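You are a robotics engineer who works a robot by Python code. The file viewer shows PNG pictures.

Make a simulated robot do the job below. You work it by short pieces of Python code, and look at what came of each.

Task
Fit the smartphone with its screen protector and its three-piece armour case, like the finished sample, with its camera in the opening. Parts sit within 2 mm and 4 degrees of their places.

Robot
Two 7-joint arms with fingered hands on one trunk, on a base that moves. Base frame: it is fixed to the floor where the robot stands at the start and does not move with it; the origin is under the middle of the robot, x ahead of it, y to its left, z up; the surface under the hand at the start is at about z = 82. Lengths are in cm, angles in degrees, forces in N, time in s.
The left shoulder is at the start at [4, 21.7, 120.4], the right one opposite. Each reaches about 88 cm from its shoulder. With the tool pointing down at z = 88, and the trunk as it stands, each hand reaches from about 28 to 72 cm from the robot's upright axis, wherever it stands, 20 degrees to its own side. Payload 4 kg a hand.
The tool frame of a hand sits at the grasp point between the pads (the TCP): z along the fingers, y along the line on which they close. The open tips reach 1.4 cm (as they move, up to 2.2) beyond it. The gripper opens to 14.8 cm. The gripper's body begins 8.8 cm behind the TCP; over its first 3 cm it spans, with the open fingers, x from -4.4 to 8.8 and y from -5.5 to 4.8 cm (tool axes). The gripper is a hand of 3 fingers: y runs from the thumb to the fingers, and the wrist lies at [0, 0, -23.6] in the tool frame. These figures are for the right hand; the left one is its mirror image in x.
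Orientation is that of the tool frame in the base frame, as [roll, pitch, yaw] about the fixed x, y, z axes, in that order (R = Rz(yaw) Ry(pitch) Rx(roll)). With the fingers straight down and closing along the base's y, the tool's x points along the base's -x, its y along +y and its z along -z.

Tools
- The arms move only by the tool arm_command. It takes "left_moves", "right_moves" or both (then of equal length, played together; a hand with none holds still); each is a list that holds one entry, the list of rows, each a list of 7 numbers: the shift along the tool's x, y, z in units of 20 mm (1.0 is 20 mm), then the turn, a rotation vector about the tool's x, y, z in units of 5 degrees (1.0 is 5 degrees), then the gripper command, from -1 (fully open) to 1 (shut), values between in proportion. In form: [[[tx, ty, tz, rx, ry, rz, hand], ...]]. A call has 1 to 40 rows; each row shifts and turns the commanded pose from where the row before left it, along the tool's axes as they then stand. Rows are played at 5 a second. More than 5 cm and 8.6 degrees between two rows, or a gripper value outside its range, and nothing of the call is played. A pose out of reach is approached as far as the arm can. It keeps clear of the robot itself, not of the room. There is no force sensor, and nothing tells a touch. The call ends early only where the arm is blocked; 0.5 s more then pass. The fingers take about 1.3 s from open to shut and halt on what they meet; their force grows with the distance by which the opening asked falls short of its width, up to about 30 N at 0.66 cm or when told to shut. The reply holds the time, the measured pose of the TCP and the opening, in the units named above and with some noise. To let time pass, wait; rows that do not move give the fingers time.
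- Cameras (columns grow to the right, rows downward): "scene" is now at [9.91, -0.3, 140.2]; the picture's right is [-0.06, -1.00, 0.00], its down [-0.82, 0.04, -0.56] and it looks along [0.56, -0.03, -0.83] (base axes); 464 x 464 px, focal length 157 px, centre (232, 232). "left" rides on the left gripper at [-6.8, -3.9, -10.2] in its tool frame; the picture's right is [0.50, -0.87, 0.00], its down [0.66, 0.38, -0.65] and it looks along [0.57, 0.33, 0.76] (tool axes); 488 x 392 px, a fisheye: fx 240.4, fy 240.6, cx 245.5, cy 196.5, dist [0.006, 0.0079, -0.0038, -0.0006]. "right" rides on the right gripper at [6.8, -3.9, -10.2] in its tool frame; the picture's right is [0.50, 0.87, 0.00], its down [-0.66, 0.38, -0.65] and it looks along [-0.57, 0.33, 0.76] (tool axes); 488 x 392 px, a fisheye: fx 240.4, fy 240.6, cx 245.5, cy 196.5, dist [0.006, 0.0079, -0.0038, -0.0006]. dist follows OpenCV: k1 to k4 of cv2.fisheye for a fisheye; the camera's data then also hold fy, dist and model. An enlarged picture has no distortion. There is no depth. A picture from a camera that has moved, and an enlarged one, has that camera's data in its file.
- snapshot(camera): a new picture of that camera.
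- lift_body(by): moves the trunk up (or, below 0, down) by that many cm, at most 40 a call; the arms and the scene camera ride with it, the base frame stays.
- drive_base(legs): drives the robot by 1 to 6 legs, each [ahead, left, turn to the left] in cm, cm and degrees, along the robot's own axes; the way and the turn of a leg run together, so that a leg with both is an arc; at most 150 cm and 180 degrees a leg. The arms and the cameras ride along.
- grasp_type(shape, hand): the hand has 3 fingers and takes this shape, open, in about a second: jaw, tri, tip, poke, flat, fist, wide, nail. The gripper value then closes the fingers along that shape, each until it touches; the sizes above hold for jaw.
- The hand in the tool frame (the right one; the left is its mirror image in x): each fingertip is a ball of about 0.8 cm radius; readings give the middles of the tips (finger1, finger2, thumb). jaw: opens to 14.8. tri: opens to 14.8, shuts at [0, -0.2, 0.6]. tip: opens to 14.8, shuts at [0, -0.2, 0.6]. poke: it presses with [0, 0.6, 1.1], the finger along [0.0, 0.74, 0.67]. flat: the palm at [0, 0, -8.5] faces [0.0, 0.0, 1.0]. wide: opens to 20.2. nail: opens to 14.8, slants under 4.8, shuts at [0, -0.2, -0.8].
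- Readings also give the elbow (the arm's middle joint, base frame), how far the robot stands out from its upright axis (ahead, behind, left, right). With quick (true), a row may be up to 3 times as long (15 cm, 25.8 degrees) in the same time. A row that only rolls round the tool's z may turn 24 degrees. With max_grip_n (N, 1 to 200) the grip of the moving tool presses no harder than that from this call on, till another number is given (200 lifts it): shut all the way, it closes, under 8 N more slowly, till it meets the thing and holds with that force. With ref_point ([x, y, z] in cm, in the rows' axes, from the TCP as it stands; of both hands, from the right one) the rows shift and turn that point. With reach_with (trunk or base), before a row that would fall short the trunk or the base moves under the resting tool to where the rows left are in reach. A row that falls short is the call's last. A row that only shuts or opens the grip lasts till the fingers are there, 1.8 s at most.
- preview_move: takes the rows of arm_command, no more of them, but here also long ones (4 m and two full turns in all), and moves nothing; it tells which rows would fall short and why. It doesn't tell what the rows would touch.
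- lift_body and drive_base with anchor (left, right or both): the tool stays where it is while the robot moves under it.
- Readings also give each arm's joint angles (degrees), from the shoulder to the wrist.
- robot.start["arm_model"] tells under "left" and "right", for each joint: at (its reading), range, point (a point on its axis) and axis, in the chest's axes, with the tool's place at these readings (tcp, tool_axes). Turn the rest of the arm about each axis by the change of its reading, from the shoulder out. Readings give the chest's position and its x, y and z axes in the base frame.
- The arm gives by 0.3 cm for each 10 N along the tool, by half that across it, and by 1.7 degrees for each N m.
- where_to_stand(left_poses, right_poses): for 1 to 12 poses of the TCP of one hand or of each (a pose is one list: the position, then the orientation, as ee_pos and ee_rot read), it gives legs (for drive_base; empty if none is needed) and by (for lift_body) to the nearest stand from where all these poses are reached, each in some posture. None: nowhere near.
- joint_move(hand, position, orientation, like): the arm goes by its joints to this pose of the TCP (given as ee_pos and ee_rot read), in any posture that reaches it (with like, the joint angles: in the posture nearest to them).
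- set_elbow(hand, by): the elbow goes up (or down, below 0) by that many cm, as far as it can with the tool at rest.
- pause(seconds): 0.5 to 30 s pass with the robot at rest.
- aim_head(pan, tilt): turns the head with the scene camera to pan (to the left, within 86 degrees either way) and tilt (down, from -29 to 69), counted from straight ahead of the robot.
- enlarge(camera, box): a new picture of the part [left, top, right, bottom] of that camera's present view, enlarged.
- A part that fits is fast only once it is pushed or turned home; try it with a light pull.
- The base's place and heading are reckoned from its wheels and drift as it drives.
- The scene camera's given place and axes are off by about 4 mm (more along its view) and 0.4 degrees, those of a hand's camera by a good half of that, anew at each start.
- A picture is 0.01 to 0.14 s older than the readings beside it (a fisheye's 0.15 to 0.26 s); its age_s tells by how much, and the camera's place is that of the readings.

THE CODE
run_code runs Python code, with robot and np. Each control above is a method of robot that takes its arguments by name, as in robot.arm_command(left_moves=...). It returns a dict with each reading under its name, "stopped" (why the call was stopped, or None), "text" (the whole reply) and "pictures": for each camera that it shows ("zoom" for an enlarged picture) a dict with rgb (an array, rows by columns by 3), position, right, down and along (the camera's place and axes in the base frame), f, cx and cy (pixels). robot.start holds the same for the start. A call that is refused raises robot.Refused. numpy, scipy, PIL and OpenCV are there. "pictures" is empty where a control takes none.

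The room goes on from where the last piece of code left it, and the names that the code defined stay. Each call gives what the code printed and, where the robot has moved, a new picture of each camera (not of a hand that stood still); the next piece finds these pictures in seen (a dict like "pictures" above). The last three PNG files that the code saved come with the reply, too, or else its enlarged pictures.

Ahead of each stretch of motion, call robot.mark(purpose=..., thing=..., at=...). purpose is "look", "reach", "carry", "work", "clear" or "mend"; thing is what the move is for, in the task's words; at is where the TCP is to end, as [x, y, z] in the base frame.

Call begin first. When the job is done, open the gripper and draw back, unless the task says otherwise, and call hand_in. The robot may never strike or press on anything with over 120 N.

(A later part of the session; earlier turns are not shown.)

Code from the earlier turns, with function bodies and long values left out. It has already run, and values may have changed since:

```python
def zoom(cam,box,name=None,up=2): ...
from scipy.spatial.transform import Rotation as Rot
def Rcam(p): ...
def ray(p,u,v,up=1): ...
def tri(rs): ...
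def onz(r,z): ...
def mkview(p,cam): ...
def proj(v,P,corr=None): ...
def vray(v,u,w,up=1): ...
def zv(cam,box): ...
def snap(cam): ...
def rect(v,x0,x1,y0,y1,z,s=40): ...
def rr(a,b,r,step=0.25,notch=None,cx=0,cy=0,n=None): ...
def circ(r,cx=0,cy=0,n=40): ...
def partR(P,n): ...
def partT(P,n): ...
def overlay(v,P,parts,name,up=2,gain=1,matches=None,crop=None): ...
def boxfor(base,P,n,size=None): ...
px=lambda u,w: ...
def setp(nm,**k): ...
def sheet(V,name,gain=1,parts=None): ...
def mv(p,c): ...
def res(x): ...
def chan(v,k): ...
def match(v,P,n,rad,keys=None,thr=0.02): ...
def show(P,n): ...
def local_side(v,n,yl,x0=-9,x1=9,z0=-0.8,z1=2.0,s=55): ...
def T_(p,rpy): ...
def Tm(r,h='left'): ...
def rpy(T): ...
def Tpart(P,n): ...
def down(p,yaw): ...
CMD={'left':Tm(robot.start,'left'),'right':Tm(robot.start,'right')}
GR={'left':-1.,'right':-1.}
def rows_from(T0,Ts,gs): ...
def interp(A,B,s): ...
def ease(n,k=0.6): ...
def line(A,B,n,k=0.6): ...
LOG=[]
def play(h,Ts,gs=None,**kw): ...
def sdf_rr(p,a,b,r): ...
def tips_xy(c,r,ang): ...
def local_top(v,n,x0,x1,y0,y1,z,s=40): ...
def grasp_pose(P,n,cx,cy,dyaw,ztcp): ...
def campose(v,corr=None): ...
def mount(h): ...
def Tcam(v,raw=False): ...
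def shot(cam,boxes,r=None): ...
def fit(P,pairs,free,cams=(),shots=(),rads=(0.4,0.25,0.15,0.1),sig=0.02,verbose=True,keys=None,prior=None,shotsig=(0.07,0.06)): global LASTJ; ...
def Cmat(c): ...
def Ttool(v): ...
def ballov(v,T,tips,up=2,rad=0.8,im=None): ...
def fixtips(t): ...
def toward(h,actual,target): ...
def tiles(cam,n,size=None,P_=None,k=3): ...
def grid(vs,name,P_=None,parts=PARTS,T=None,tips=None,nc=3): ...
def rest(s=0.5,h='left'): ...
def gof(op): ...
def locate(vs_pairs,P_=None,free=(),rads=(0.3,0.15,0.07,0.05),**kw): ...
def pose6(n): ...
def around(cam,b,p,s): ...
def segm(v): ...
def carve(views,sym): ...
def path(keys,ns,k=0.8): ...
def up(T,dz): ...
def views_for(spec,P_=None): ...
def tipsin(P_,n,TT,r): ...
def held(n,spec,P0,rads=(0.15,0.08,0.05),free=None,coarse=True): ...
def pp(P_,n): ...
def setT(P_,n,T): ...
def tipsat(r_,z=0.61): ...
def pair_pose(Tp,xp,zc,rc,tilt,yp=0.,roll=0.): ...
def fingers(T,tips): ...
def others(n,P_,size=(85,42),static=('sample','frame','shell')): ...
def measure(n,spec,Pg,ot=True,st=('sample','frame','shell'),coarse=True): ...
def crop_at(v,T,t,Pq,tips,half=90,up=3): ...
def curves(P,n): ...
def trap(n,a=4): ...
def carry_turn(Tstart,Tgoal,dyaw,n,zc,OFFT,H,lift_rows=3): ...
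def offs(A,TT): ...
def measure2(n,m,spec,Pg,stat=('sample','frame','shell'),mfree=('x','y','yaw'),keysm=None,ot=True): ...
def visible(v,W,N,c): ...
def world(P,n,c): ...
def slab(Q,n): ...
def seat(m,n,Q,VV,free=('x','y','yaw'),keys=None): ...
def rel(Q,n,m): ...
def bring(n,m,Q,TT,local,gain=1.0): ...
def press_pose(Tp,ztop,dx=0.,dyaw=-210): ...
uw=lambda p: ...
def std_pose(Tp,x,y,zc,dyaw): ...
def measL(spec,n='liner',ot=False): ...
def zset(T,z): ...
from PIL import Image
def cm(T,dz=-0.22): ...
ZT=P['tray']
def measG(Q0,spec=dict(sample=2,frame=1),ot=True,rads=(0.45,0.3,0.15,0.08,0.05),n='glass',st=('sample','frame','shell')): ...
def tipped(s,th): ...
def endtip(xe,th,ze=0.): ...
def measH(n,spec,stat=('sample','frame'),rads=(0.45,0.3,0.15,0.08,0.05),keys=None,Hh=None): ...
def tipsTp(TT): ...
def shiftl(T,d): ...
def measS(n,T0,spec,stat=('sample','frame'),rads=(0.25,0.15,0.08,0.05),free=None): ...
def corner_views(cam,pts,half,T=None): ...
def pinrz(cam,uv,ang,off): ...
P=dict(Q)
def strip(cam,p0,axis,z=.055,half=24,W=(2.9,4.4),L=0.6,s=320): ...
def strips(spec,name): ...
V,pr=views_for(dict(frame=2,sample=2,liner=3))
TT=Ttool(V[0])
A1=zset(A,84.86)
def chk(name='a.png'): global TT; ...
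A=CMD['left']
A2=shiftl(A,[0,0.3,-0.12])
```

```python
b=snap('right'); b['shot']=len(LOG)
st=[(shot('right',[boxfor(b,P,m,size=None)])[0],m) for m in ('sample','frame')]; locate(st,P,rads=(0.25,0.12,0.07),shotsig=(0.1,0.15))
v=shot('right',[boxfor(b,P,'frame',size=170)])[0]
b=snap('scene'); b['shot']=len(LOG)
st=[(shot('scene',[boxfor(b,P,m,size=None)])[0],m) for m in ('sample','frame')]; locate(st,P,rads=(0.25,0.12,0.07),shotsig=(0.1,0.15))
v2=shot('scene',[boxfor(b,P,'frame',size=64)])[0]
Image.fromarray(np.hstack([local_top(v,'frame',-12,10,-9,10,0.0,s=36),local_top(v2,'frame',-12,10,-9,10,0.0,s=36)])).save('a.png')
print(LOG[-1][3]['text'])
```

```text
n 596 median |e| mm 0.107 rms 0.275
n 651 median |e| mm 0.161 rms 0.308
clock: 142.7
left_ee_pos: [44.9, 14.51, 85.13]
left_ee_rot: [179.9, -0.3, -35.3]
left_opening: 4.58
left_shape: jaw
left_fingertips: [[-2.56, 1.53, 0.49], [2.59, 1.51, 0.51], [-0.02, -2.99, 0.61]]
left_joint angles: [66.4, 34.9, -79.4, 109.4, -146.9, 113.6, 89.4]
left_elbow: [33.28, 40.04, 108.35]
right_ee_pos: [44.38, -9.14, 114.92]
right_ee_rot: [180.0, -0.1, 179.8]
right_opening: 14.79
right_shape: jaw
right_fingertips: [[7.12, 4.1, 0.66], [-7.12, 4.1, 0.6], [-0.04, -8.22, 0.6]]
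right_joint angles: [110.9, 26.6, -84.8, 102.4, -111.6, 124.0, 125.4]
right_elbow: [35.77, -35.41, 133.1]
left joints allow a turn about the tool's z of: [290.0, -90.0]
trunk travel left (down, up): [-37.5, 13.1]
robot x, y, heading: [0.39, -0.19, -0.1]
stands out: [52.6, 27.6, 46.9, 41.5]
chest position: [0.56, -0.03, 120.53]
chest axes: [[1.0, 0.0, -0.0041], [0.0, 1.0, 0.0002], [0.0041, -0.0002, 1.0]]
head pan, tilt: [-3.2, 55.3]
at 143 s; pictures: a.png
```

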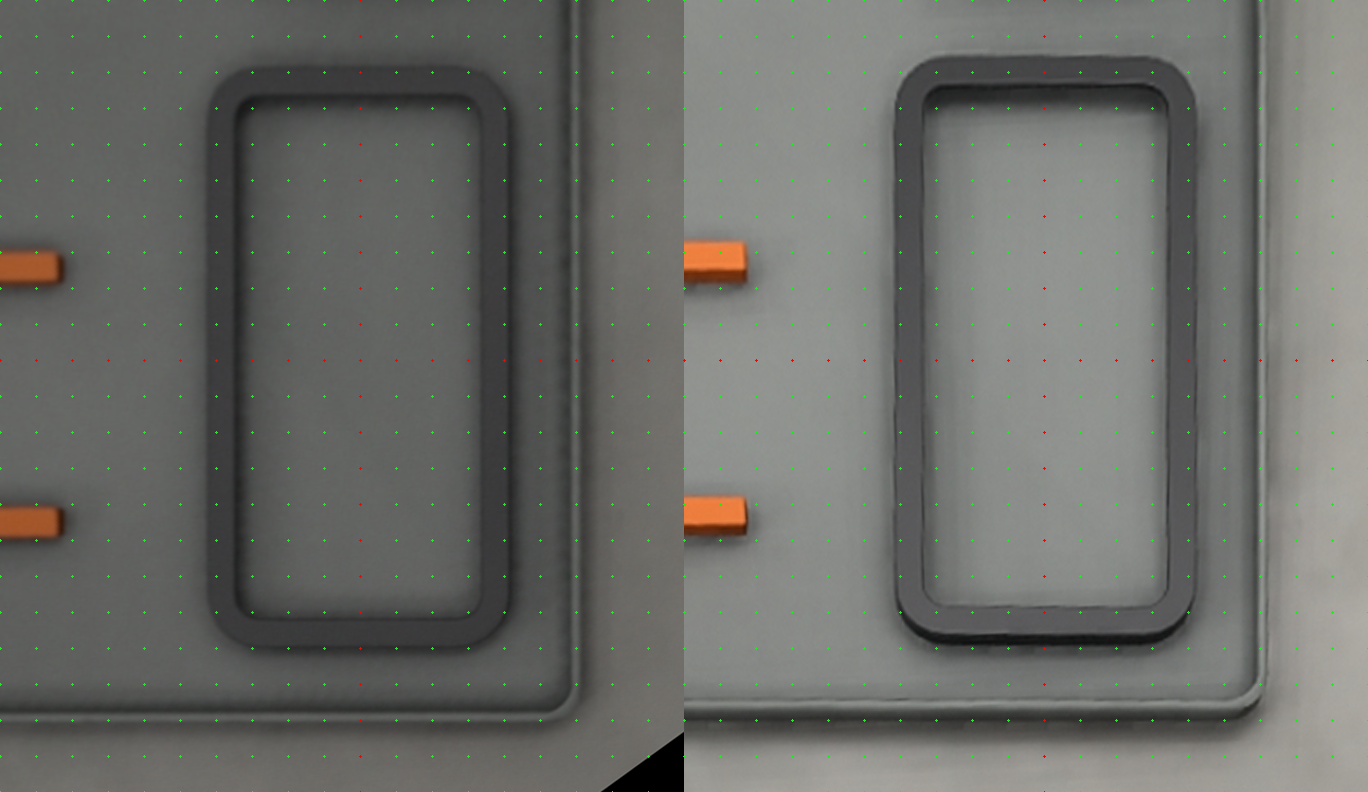

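```python
def play2(TL,GL,TR,GRr,**kw):
    r=robot.arm_command(left_moves=[rows_from(CMD['left'],TL,GL)],right_moves=[rows_from(CMD['right'],TR,GRr)],**kw)
    CMD['left']=TL[-1]; CMD['right']=TR[-1]; GR['left']=GL[-1]; GR['right']=GRr[-1]; LOG.append(('right',TR[-1],GRr[-1],{k:v for k,v in r.items() if k!='pictures'}))
    for h in ('left','right'): print(h,'stopped',r['stopped'],'t',r['clock'],'| cmd',CMD[h][:3,3],rpy(CMD[h]),'| got',r[h+'_ee_pos'],r[h+'_ee_rot'],'open',r[h+'_opening'],r[h+'_fingertips'])
    return r
def vfor(cam,spec,P_):
    return [(v,n) for n,k in spec.items() for v in shot(cam,tiles(cam,n,P_=P_,k=k))]
def tipsR(T,TT): return np.array([(np.linalg.inv(T)@TT@[*t,1])[:3] for t in LOG[-1][3]['right_fingertips']])
Tf=Tpart(P,'frame')
Fh=Tf@down([0,1.85,2.4+.61],180); print(Fh[:3,3],rpy(Fh))
A=CMD['left']; Lo=A.copy(); Lo[:3,:3]=Rot.from_euler('x',-20,degrees=True).as_matrix()@A[:3,:3]; Lo[:3,3]=[45,34,93]
n=19
TL=[up(A,.3),up(A,1.1)]+path([up(A,1.1),zset(interp(A,Lo,.06),88.2),zset(interp(A,Lo,.55),92),Lo],n-4)+[Lo,Lo]
GL=[GR['left']]*4+list(np.linspace(GR['left'],-1,7)[1:])+[-1.]*(n-10)
Fc=up(Fh,-.2)
TR=[CMD['right']]*3+line(CMD['right'],Fc,n-5)+[Fc,Fc]
GRr=[-1.]*7+list(np.linspace(-1,gof(12.05),4)[1:])+[gof(12.05)]*(n-10)
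print(len(TL),len(GL),len(TR),len(GRr))
print(robot.preview_move(left_moves=[rows_from(CMD['left'],TL,GL)],right_moves=[rows_from(CMD['right'],TR,GRr)])['text'][:800])
Fe=Tpart(P,'shell')@down([0,1.66,1.3+.61],180)
print(robot.preview_move(right_moves=[rows_from(CMD['right'],[Fh,up(Fe,1.5),Fe],[0,0,0])])['text'][:800])
```

```text
[42.905 -5.324 85.601] [180.      0.    174.058]
19 19 19 19
every row is in reach
left fingertips at the last pose, as now bent (base frame): [[41.9, 34.1, 92.5], [46.1, 31.3, 93.5], [46.6, 36.1, 91.7]]
right fingertips at the last pose, as now bent (base frame): [[36.2, -0.5, 85.0], [50.3, -2.0, 85.0], [42.0, -13.5, 85.0]]
right hand would fall short: row 2, 3 (row 2: the arm would meet the other arm; short by 10.7 cm and 0.0 degrees; the last pose is in reach with the trunk moved by -30.0 cm; with reach_with the robot looks for a place from which the rows are in reach)
right fingertips at the last pose, as now bent (base frame): [[38.3, 20.4, 84.1], [52.4, 19.1, 84.1], [44.2, 7.5, 84.1]]
at 143 s; pictures: scene
```

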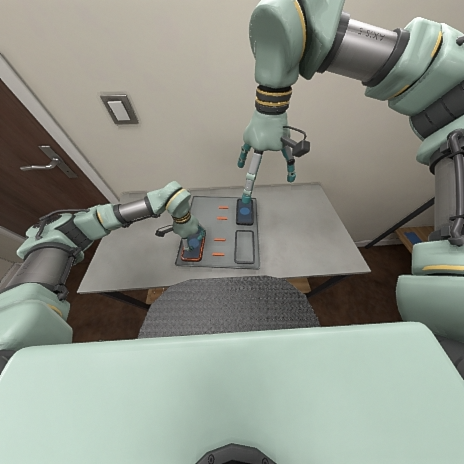

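```python
robot.mark(purpose='reach',thing='armour case frame',at=[float(x) for x in (Tf@down([0,2.75,.85+.61],180))[:3,3]])
r=play2(TL,GL,TR,GRr)
pr=vfor('right',dict(frame=3,sample=1,liner=1),P); locate(pr,P,rads=(0.35,0.2,0.1,0.06),shotsig=(0.15,0.3),keys={'liner':('to','tof')}); TR_=Ttool(pr[0][0])
print('tool',TR_[:3,3],rpy(TR_)); print(tipsR(Tf,TR_))
grid([p[0] for p in pr],'a.png',P,parts=('frame','sample','liner','shell'),T=TR_,tips=LOG[-1][3]['right_fingertips'])
```

```text
left stopped None t 147.6 | cmd [45. 34. 93.] [163.467 -11.415 -33.692] | got [44.91, 34.09, 93.11] [163.3, -11.5, -33.7] open 14.78 [[-7.08, 4.06, 0.59], [7.03, 4.11, 0.6], [0.0, -8.16, 0.59]]
right stopped None t 147.6 | cmd [42.905 -5.324 85.401] [180.      0.    174.058] | got [42.89, -5.32, 85.46] [179.8, 0.2, 174.4] open 11.85 [[5.9, 3.38, 0.57], [-5.9, 3.4, 0.56], [-0.01, -6.81, 0.59]]
n 833 median |e| mm 0.161 rms 0.265
tool [42.984 -5.216 85.408] [179.959   0.225 174.329]
[[-5.846  5.318  2.226]
 [ 5.953  5.394  2.283]
 [ 0.112 -4.844  2.222]]
at 148 s; pictures: scene, right, left, a.png
```

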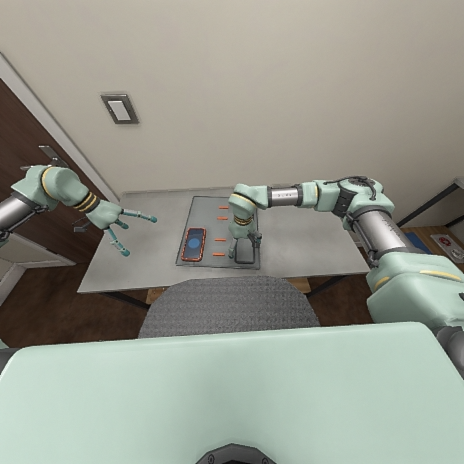

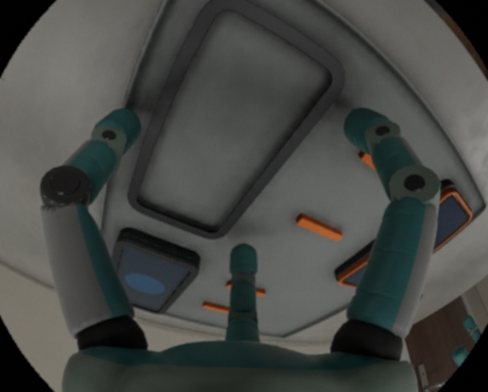

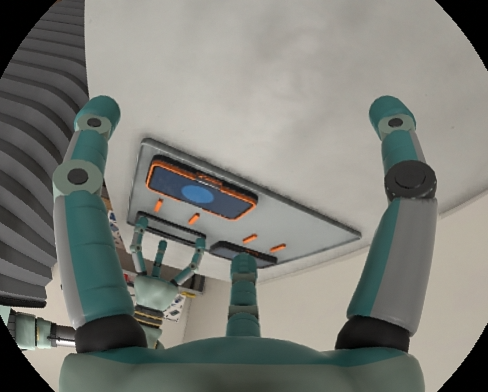

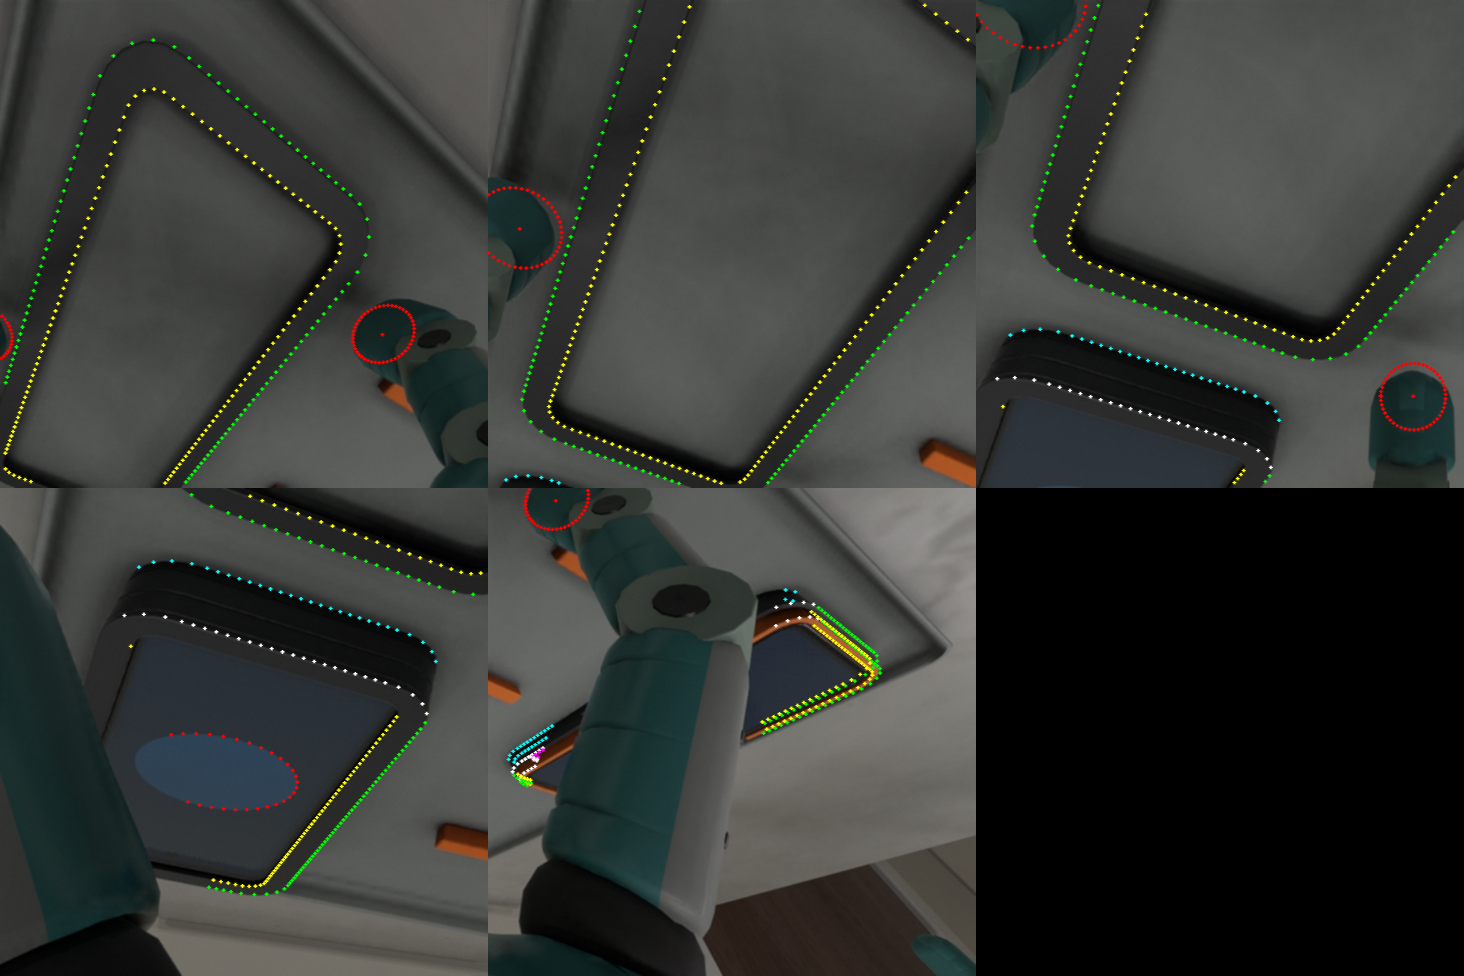

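```python
def locL(Q=None,spec=dict(liner=2,shell=2,sample=1)):
    Q=Q or P; pr=vfor('left',spec,Q)
    for v,n in pr: v['slabs']={'shell':[slab(Q,'liner')]}
    locate(pr,Q,rads=(0.35,0.2,0.1,0.06),shotsig=(0.1,0.3),keys={'liner':('to','tof'),'shell':('tof','bo')}); return pr
prL=locL(spec=dict(liner=2,shell=2,sample=1,frame=1))
tips=LOG[-1][3]['right_fingertips']
vs=corner_views('left',[t for t in tips],9,T=TR_)+[p[0] for p in prL[:2]]+corner_views('scene',[tips[0]],10,T=TR_)
grid(vs,'a.png',P,parts=(),T=TR_,tips=tips)
strips([('left',(-5.5,3.5,0),1),('left',(5,3.5,0),1),('left',(0,3.5,0),1),
        ('left',(-7.3,0,0),0),('left',(7.3,0,0),0),('left',(0,-3.5,0),1)],'b.png')
```

```text
n 694 median |e| mm 0.128 rms 0.273
at 148 s; pictures: a.png, b.png
```

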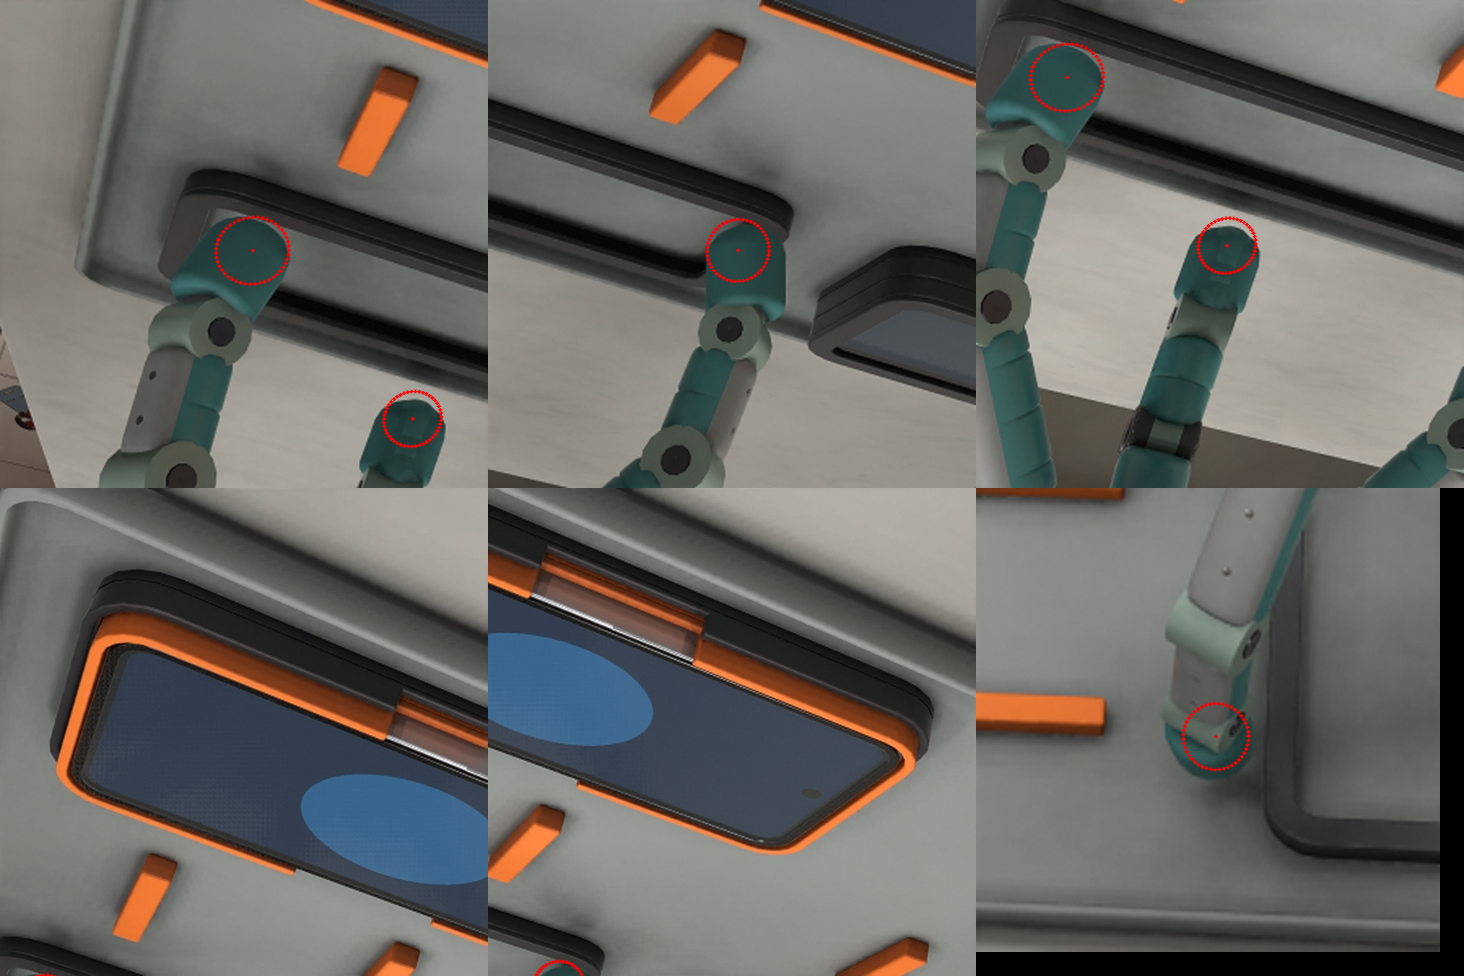

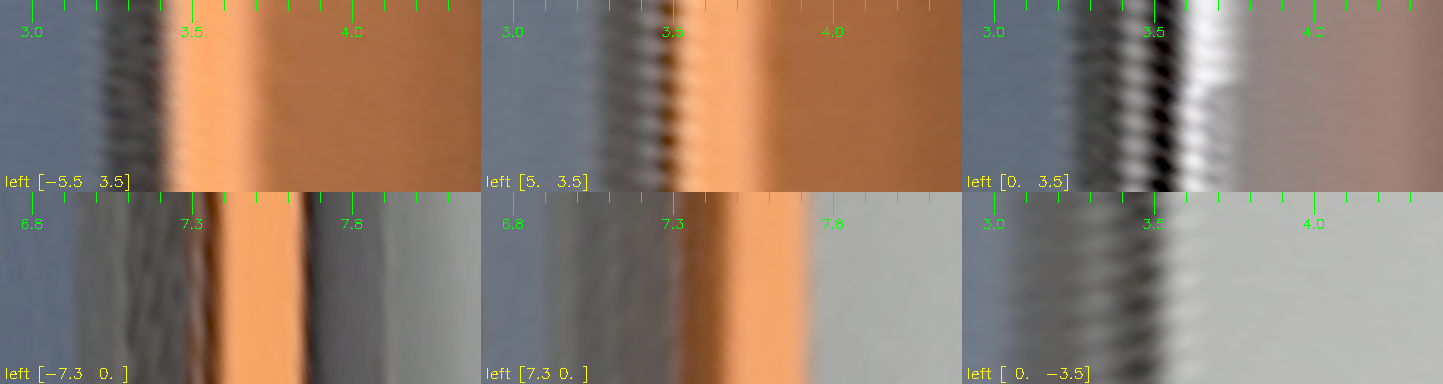

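```python
def Fp(y,zc): return toward('right',TR_,Tf@down([0,y,zc+.575],180))
K=[Fp(1.95,1.75),Fp(1.97,1.3),Fp(2.25,1.14),Fp(2.6,1.02),Fp(2.85,.9),Fp(2.9,.82)]
r=play('right',K+[K[-1]]*2)
def measF(Q0,free=('x','y','yaw'),rads=(0.4,0.25,0.12,0.06),spec=dict(sample=2,liner=1),useL=True):
    pr=vfor('right',spec,Q0)
    locate(pr,Q0,rads=(0.35,0.2,0.1,0.06),shotsig=(0.1,0.15),keys={'liner':('to','tof')}); pr2=vfor('right',dict(frame=3),Q0)
    sh=[('right',len(LOG))]
    if useL:
        prL=locL(Q0); pr2+=vfor('left',dict(frame=2),Q0)
        b=snap('scene'); b['shot']=len(LOG); st=[(shot('scene',[boxfor(b,Q0,m,size=None)])[0],m) for m in ('sample','liner')]
        locate(st,Q0,rads=(0.25,0.12,0.07),shotsig=(0.1,0.15),verbose=False,keys={'liner':('to','tof')}); pr2.append((shot('scene',[boxfor(b,Q0,'frame',size=None)])[0],'frame'))
    Q=fit(Q0,pr2,['frame.'+k for k in free],rads=rads[:2],verbose=False)
    Q=fit(Q,pr+pr2,['frame.'+k for k in free],shots=sh,shotsig=(0.1,0.15),rads=rads[2:],keys={'liner':('to','tof')}); TT=Ttool(pr[0][0]); pp(Q,'frame'); print('tool',TT[:3,3],rpy(TT)); print(tipsR(Tpart(Q,'frame'),TT))
    return TT,Q,[p[0] for p in pr2]
TR_,Q,VV=measF(setT(P,'frame',Tf@T_([0,.85,0],[0,0,0])))
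grid(VV,'a.png',Q,parts=('frame',),T=TR_,tips=LOG[-1][3]['right_fingertips'])
```

```text
stopped None t 149.3 | cmd [42.933 -4.388 83.978] [-179.958   -0.225  173.787] | got [42.83, -4.39, 84.13] [179.9, -0.4, 173.8] open 11.85 [[5.9, 3.38, 0.57], [-5.9, 3.4, 0.56], [-0.06, -6.87, 0.66]]
n 340 median |e| mm 0.11 rms 0.303
n 464 median |e| mm 0.098 rms 0.266
n 1440 median |e| mm 0.171 rms 0.326
frame [42.732 -6.369 82.591  0.     0.    -6.184]
tool [42.896 -4.319 84.102] [-179.898   -0.288  173.558]
[[-5.945  5.461  0.965]
 [ 5.855  5.428  0.915]
 [-0.032 -4.816  0.863]]
at 149 s; pictures: scene, right, a.png
```

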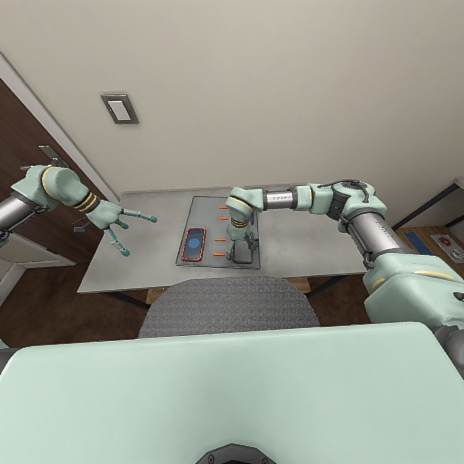

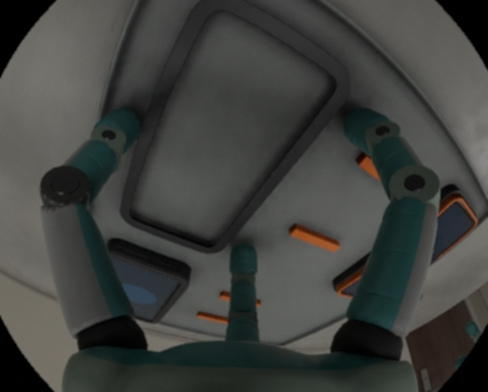

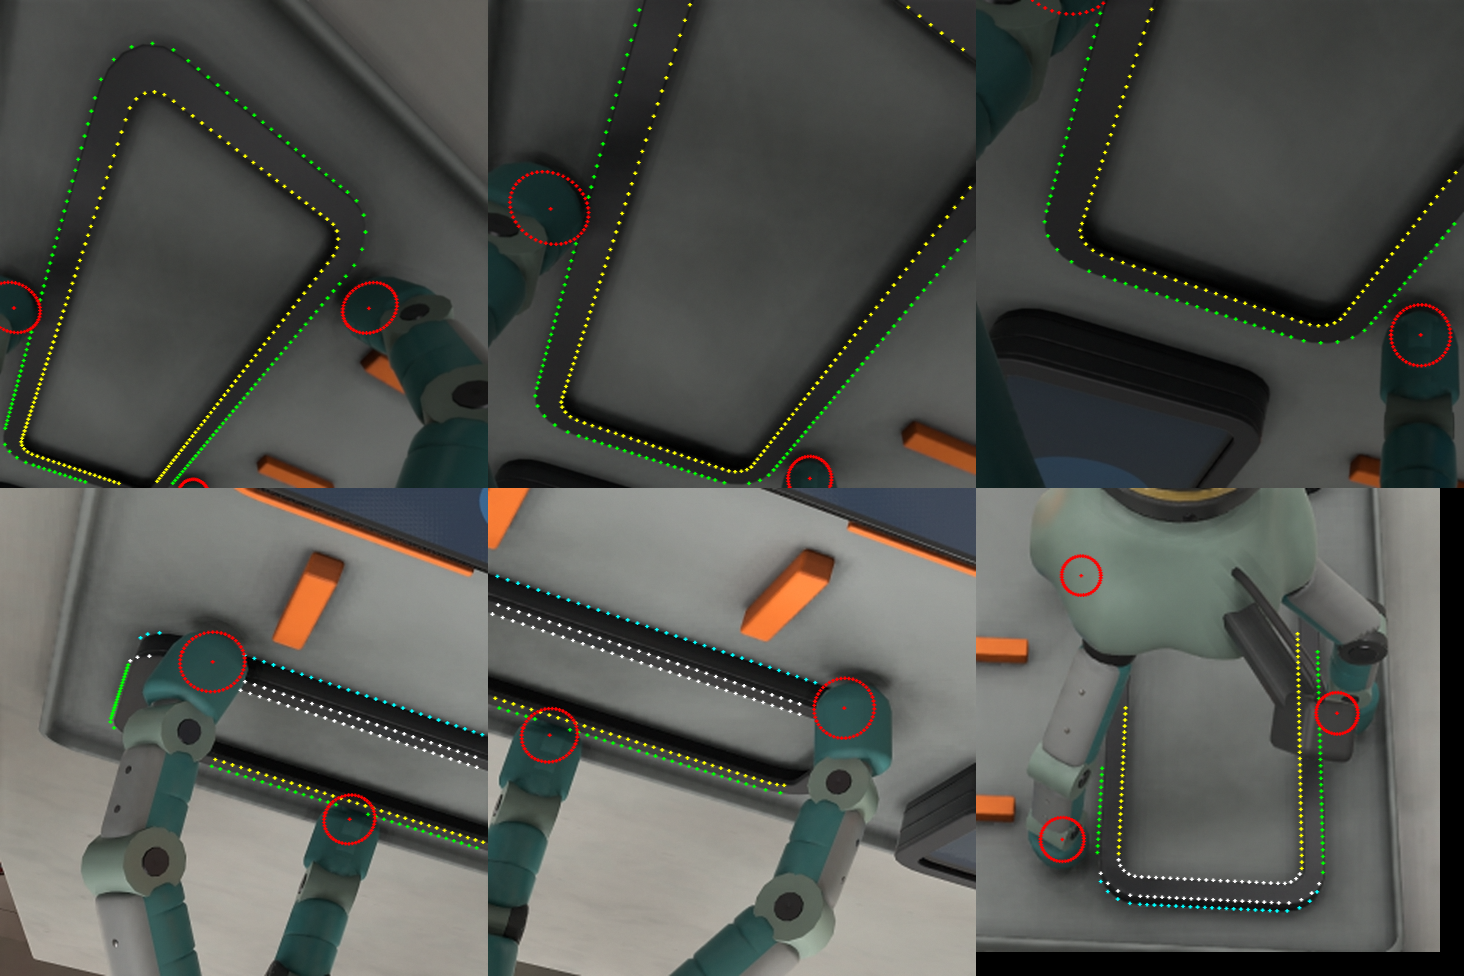

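```python
P.update({k:Q[k] for k in Q if k.startswith('frame.')}); Tf=Tpart(P,'frame')
A=CMD['right']
r=play('right',[A]*6,gof(10.85),max_grip_n=1)
TR_,Q,VV=measF(setT(P,'frame',Tf@T_([0,.35,0],[0,0,0])))
tips=LOG[-1][3]['right_fingertips']
grid(VV[:3]+corner_views('left',tips,9,T=TR_),'a.png',Q,parts=())
```

```text
stopped None t 150.9 | cmd [42.933 -4.388 83.978] [-179.958   -0.225  173.787] | got [42.83, -4.43, 84.13] [179.9, -0.4, 173.8] open 11.0 [[5.35, 3.21, 0.62], [-5.5, 3.19, 0.6], [0.01, -6.29, 0.55]]
n 346 median |e| mm 0.179 rms 0.338
n 467 median |e| mm 0.102 rms 0.273
n 1350 median |e| mm 0.157 rms 0.321
frame [42.732 -5.919 82.591  0.     0.    -6.1  ]
tool [42.899 -4.325 84.089] [-179.921   -0.267  173.554]
[[-5.337  4.845  0.899]
 [ 5.513  4.759  0.868]
 [-0.054 -4.687  0.957]]
at 151 s; pictures: scene, right, a.png
```

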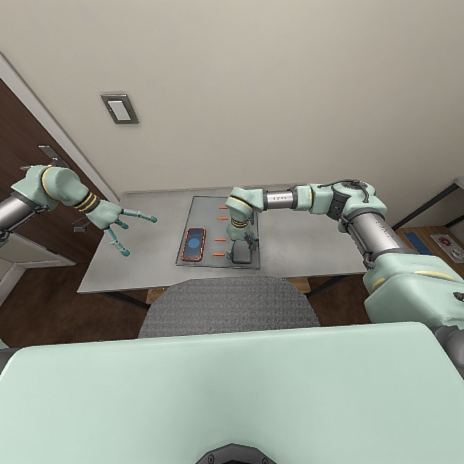

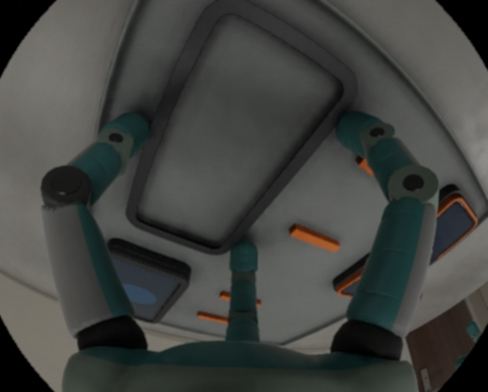

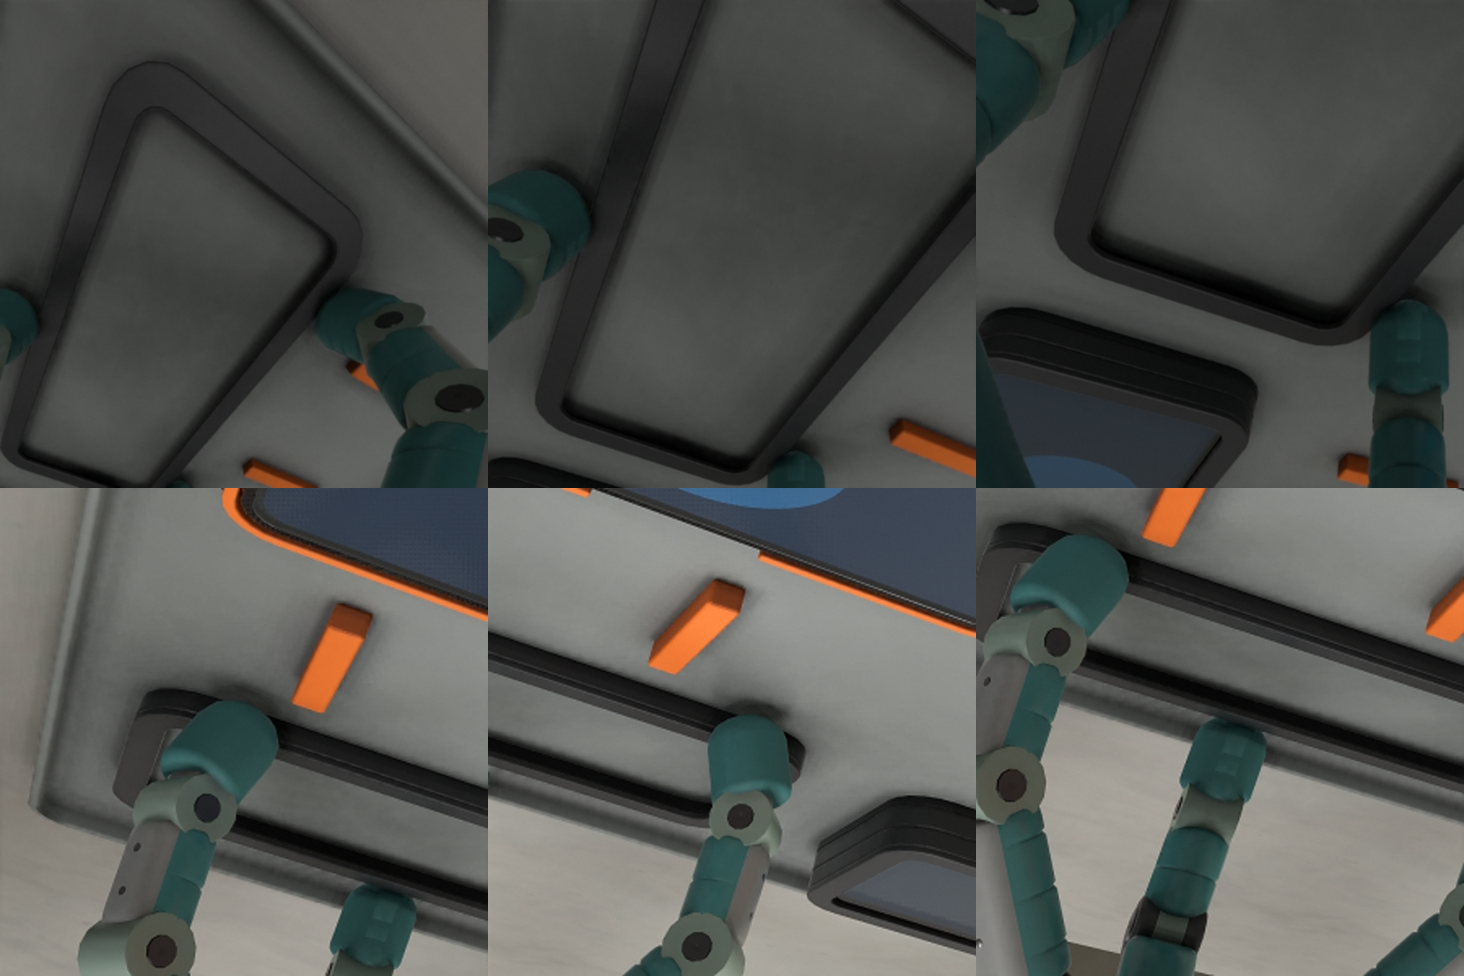

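```python
P.update({k:Q[k] for k in Q if k.startswith('frame.')}); Tf=Tpart(P,'frame')
A=CMD['right']
robot.mark(purpose='carry',thing='armour case frame',at=[float(x) for x in (Tpart(P,'shell')@down([0,1.6,1.45+.6],180))[:3,3]])
r=play('right',[up(A,-.27),up(A,-.27),up(A,.3),up(A,.68),up(A,.68)])
TR_,Q,VV=measF(setT(P,'frame',Tf@T_([0,0,.45],[0,0,0])),free=('x','y','z','roll','pitch','yaw'))
tips=LOG[-1][3]['right_fingertips']; print(tipsR(Tf,TR_))
grid(VV[:3]+corner_views('left',tips,9,T=TR_),'a.png',Q,parts=('frame',))
```

```text
stopped None t 152.2 | cmd [42.933 -4.388 84.658] [-179.958   -0.225  173.787] | got [42.88, -4.38, 84.8] [179.9, -0.3, 173.8] open 10.84 [[5.35, 3.21, 0.62], [-5.39, 3.12, 0.63], [0.01, -6.29, 0.55]]
n 367 median |e| mm 0.138 rms 0.28
n 465 median |e| mm 0.107 rms 0.261
n 1485 median |e| mm 0.155 rms 0.348
frame [42.788 -5.966 82.549  0.141 -0.072 -6.004]
tool [42.968 -4.395 84.613] [179.915  -0.203 173.822]
[[-5.326  4.812  1.462]
 [ 5.413  4.689  1.401]
 [-0.015 -4.704  1.516]]
[[-5.276  4.759  1.426]
 [ 5.464  4.654  1.377]
 [ 0.052 -4.749  1.463]]
at 152 s; pictures: scene, right, a.png
```

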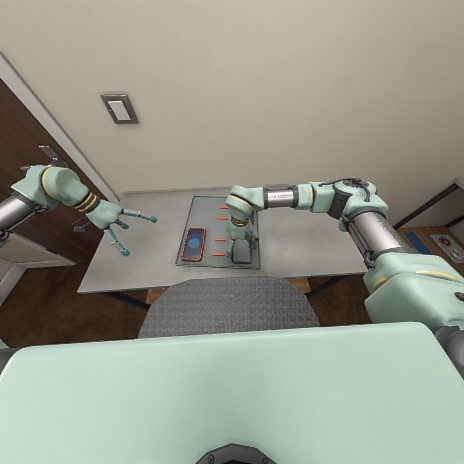

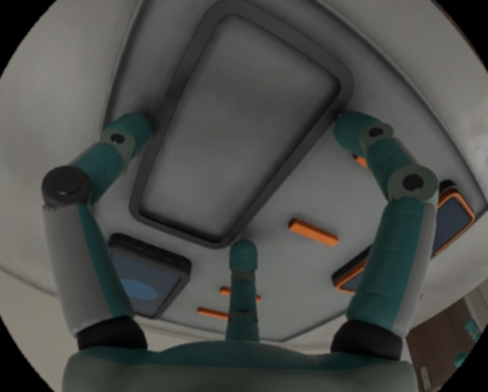

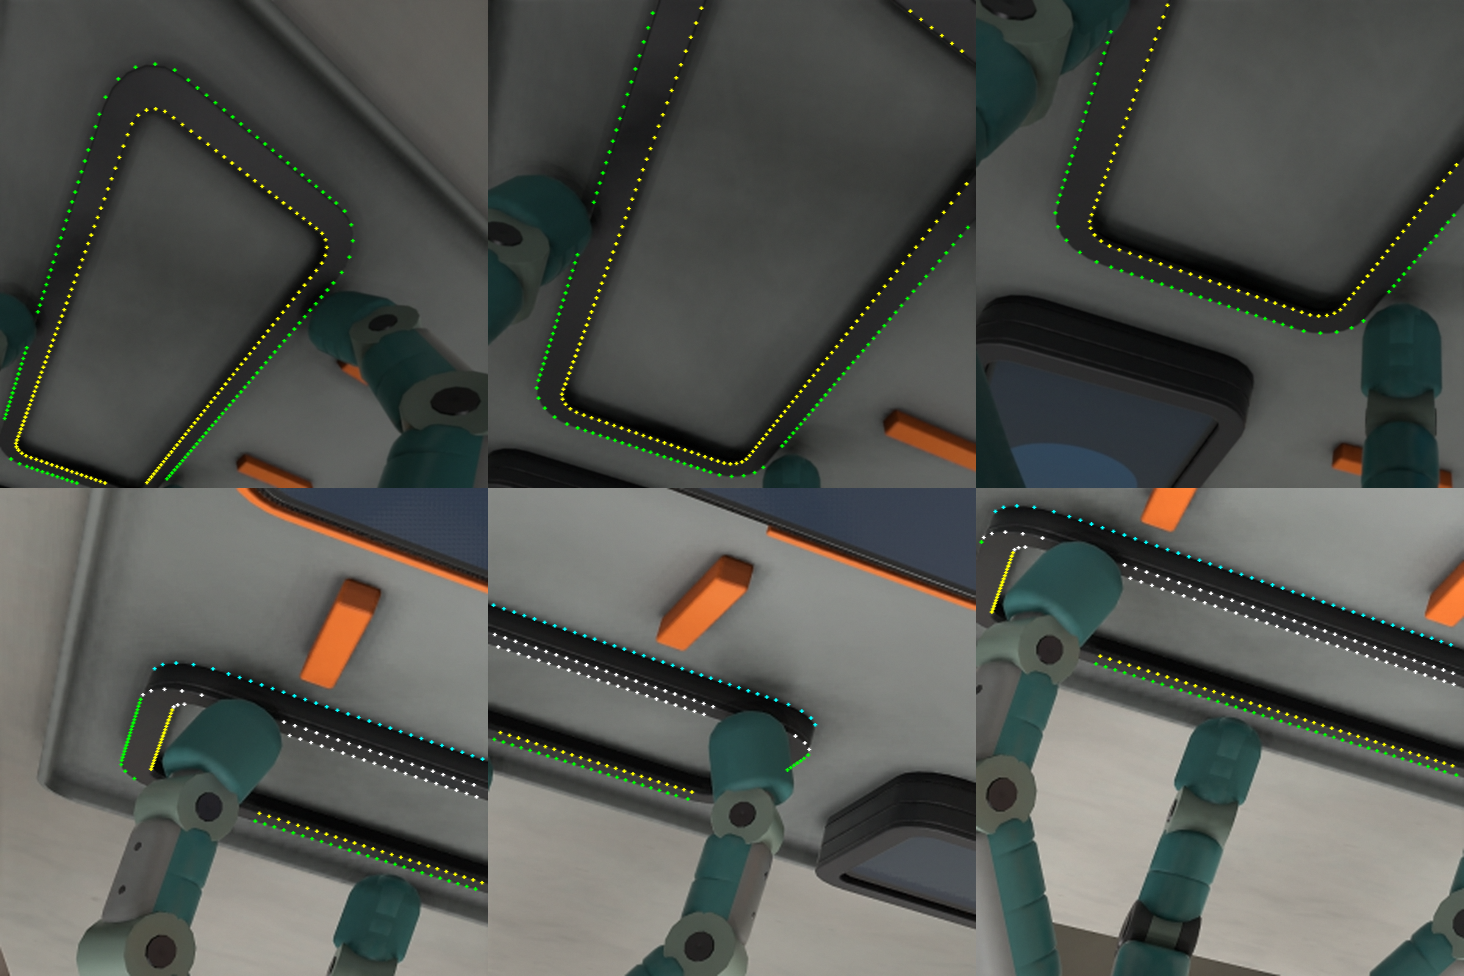

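```python
Q=fit(dict(Q,**{'frame.z':ZT,'frame.roll':0.,'frame.pitch':0.}),[(v,'frame') for v in VV],['frame.x','frame.y','frame.yaw'],rads=(0.12,0.06))
P.update({k:Q[k] for k in Q if k.startswith('frame.')}); Tf=Tpart(P,'frame'); pp(P,'frame')
Nh=Tf@down([0,3.95,3.3],180)
robot.mark(purpose='mend',thing='armour case frame',at=[float(x) for x in (Tf@down([0,3.95,.4],180))[:3,3]])
A=CMD['right']; Nc=toward('right',TR_,Nh)
r=play('right',path([A,zset(interp(A,Nc,.2),A[2,3]+.8),Nc],4))
r=robot.grasp_type(shape='nail',hand='right'); GR['right']=-1.; print(r['right_opening'],r['right_fingertips'],r['clock'])
r=play('right',[Nc],gof(2.6),max_grip_n=200)
r=rest(0.5,'right'); print(r['right_opening'],r['right_fingertips'])
pr=vfor('right',dict(frame=3,sample=1),P); locate(pr,P,rads=(0.35,0.2,0.1,0.06),shotsig=(0.15,0.3)); TR_=Ttool(pr[0][0]); print('tool',TR_[:3,3],rpy(TR_)); print(tipsR(Tf,TR_))
locL(); tips=r['right_fingertips']
vs=corner_views('left',[(0,0,-.5)],16,T=TR_)+corner_views('right',[(0,0,-.5)],90,T=TR_)+corner_views('scene',[(0,0,-.5)],14,T=TR_)
grid(vs,'a.png',P,parts=())
```

```text
n 1074 median |e| mm 0.266 rms 0.448
frame [42.739 -5.964 82.591  0.     0.    -5.964]
stopped None t 153.5 | cmd [43.117 -2.026 85.931] [-179.873   -0.023  174.001] | got [43.09, -2.08, 85.99] [180.0, 0.1, 173.8] open 10.83 [[5.35, 3.21, 0.62], [-5.39, 3.12, 0.63], [0.01, -6.29, 0.55]]
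14.49 [[6.99, 4.07, 0.6], [-7.0, 4.04, 0.59], [-0.01, -8.13, 0.56]] 154.4
stopped None t 157.2 | cmd [43.117 -2.026 85.931] [-179.873   -0.023  174.001] | got [43.06, -2.09, 85.97] [180.0, 0.1, 173.8] open 2.5 [[1.69, 1.05, -0.85], [-1.77, 0.98, -0.74], [-0.03, -2.08, -0.81]]
rest 157.7 [43.06, -2.09, 85.97] [180.0, 0.1, 173.8] 2.55 [[1.86, 1.07, -0.82], [-1.84, 0.97, -0.79], [-0.03, -2.08, -0.81]] right [43.06, -2.09, 85.97]
2.55 [[1.86, 1.07, -0.82], [-1.84, 0.97, -0.79], [-0.03, -2.08, -0.81]]
n 546 median |e| mm 0.122 rms 0.206
tool [43.008 -2.1   86.032] [179.8     0.1   173.861]
[[-1.992  4.944  4.262]
 [ 1.708  4.832  4.238]
 [-0.112  1.788  4.244]]
n 464 median |e| mm 0.102 rms 0.269
at 158 s; pictures: scene, right, a.png
```

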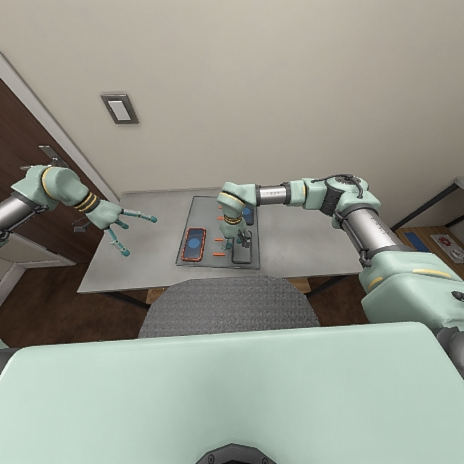

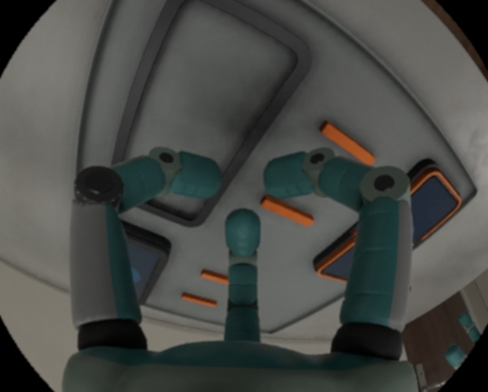

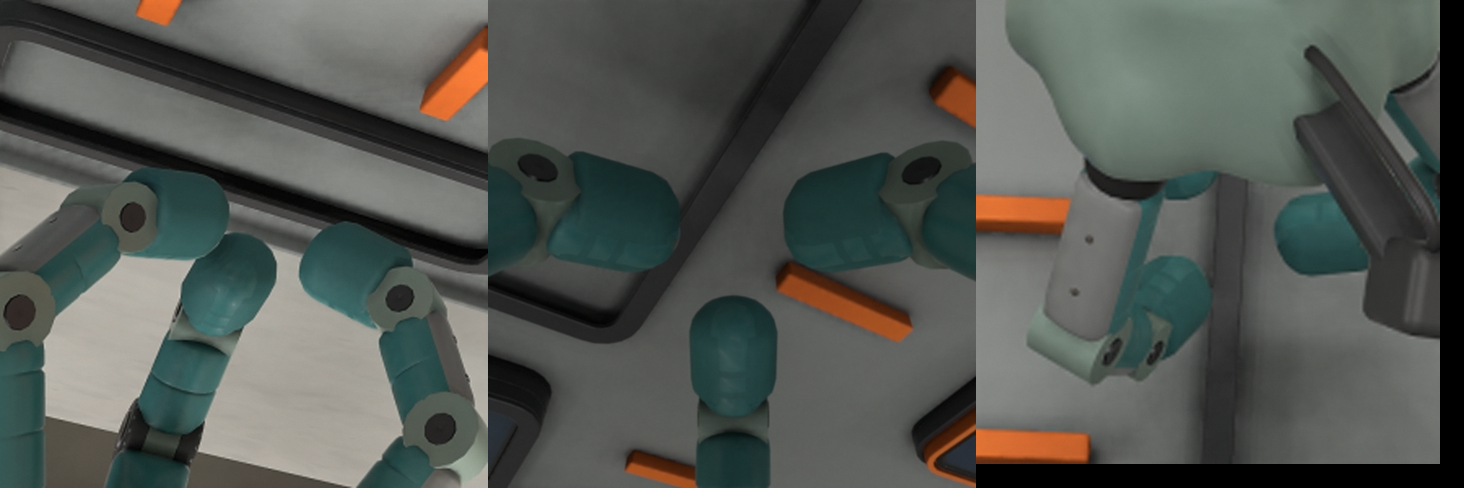

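```python
N0=Tf@down([-0.05,4.38,0.32],180); A=toward('right',TR_,N0)
r=play('right',line(CMD['right'],A,6)+[A,A])
pr=vfor('right',dict(frame=3,sample=1),P); locate(pr,P,rads=(0.35,0.2,0.1,0.06),shotsig=(0.15,0.3)); TR_=Ttool(pr[0][0]); print('tool',TR_[:3,3],rpy(TR_)); print(tipsR(Tf,TR_))
locL(); tips=r['right_fingertips']
vs=corner_views('left',[(0,0,-.3)],16,T=TR_)+corner_views('right',[(0,0,-.3)],80,T=TR_)+corner_views('scene',[(0,0,-.3)],14,T=TR_)
grid(vs,'a.png',P,parts=())
```

```text
stopped None t 159.4 | cmd [43.244 -1.545 82.807] [-179.674   -0.124  174.175] | got [43.11, -1.64, 83.02] [-179.8, 0.0, 174.3] open 2.56 [[1.86, 1.07, -0.82], [-1.84, 0.97, -0.79], [-0.03, -2.08, -0.81]]
n 513 median |e| mm 0.155 rms 0.288
tool [43.15  -1.549 83.086] [179.998  -0.105 174.341]
[[-1.914  5.494  1.319]
 [ 1.786  5.414  1.282]
 [-0.008  2.354  1.306]]
n 465 median |e| mm 0.096 rms 0.252
at 159 s; pictures: scene, right, a.png
```

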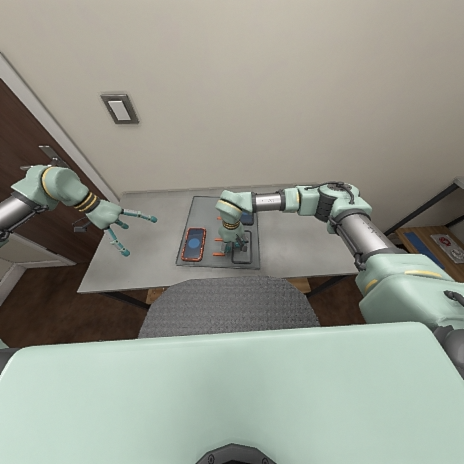

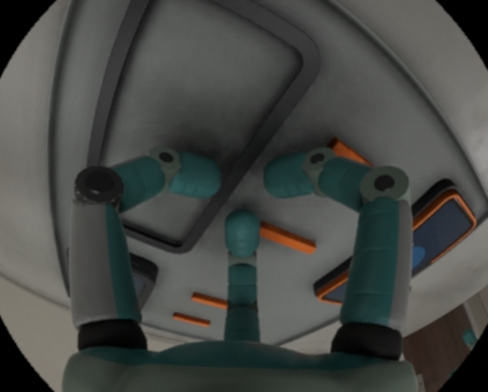

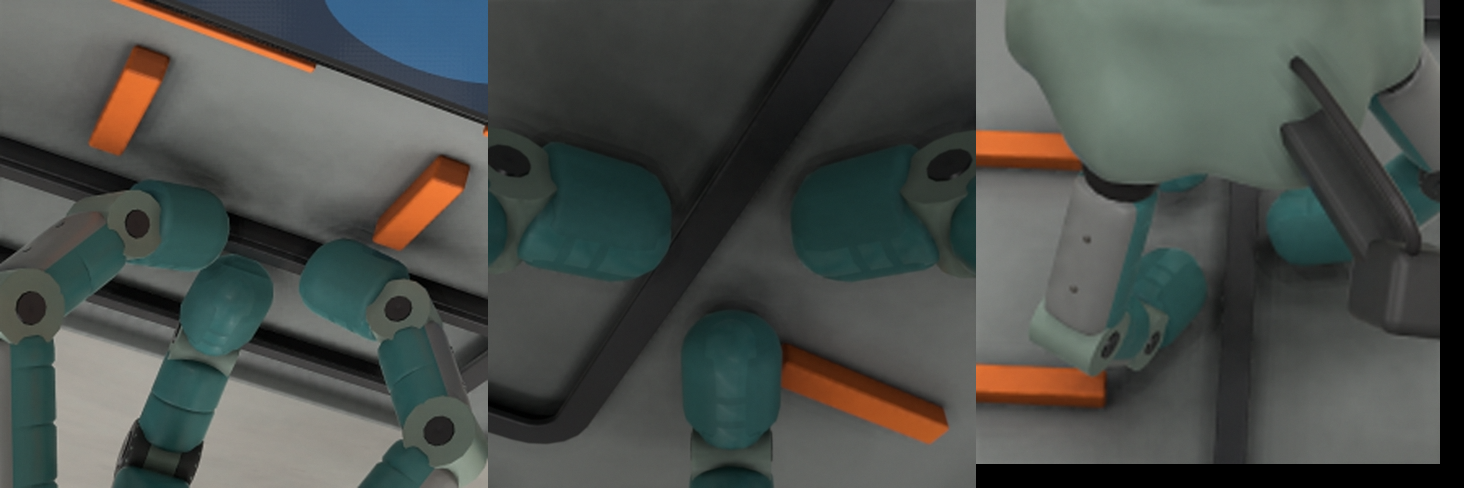

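```python
A=up(CMD['right'],-.4)
r=play('right',[interp(CMD['right'],A,.6),A,A,A])
pr=vfor('right',dict(frame=3,sample=1),P); locate(pr,P,rads=(0.35,0.2,0.1,0.06),shotsig=(0.15,0.3)); TR_=Ttool(pr[0][0]); print('tool',TR_[:3,3],rpy(TR_)); print(tipsR(Tf,TR_))
locL(); tips=r['right_fingertips']
vs=corner_views('left',[(0,0,-.3)],16,T=TR_)+corner_views('right',[(0,0,-.3)],80,T=TR_)+corner_views('scene',[(0,0,-.3)],14,T=TR_)
grid(vs,'a.png',P,parts=())
```

```text
stopped None t 160.4 | cmd [43.244 -1.545 82.407] [-179.674   -0.124  174.175] | got [43.15, -1.55, 82.54] [-179.8, 0.0, 174.3] open 2.56 [[1.86, 1.07, -0.82], [-1.84, 0.97, -0.79], [-0.03, -2.08, -0.81]]
n 499 median |e| mm 0.148 rms 0.302
tool [43.156 -1.534 82.675] [-179.861   -0.069  174.341]
[[-1.91   5.512  0.903]
 [ 1.79   5.431  0.869]
 [-0.004  2.372  0.899]]
n 464 median |e| mm 0.101 rms 0.262
at 160 s; pictures: scene, right, a.png
```

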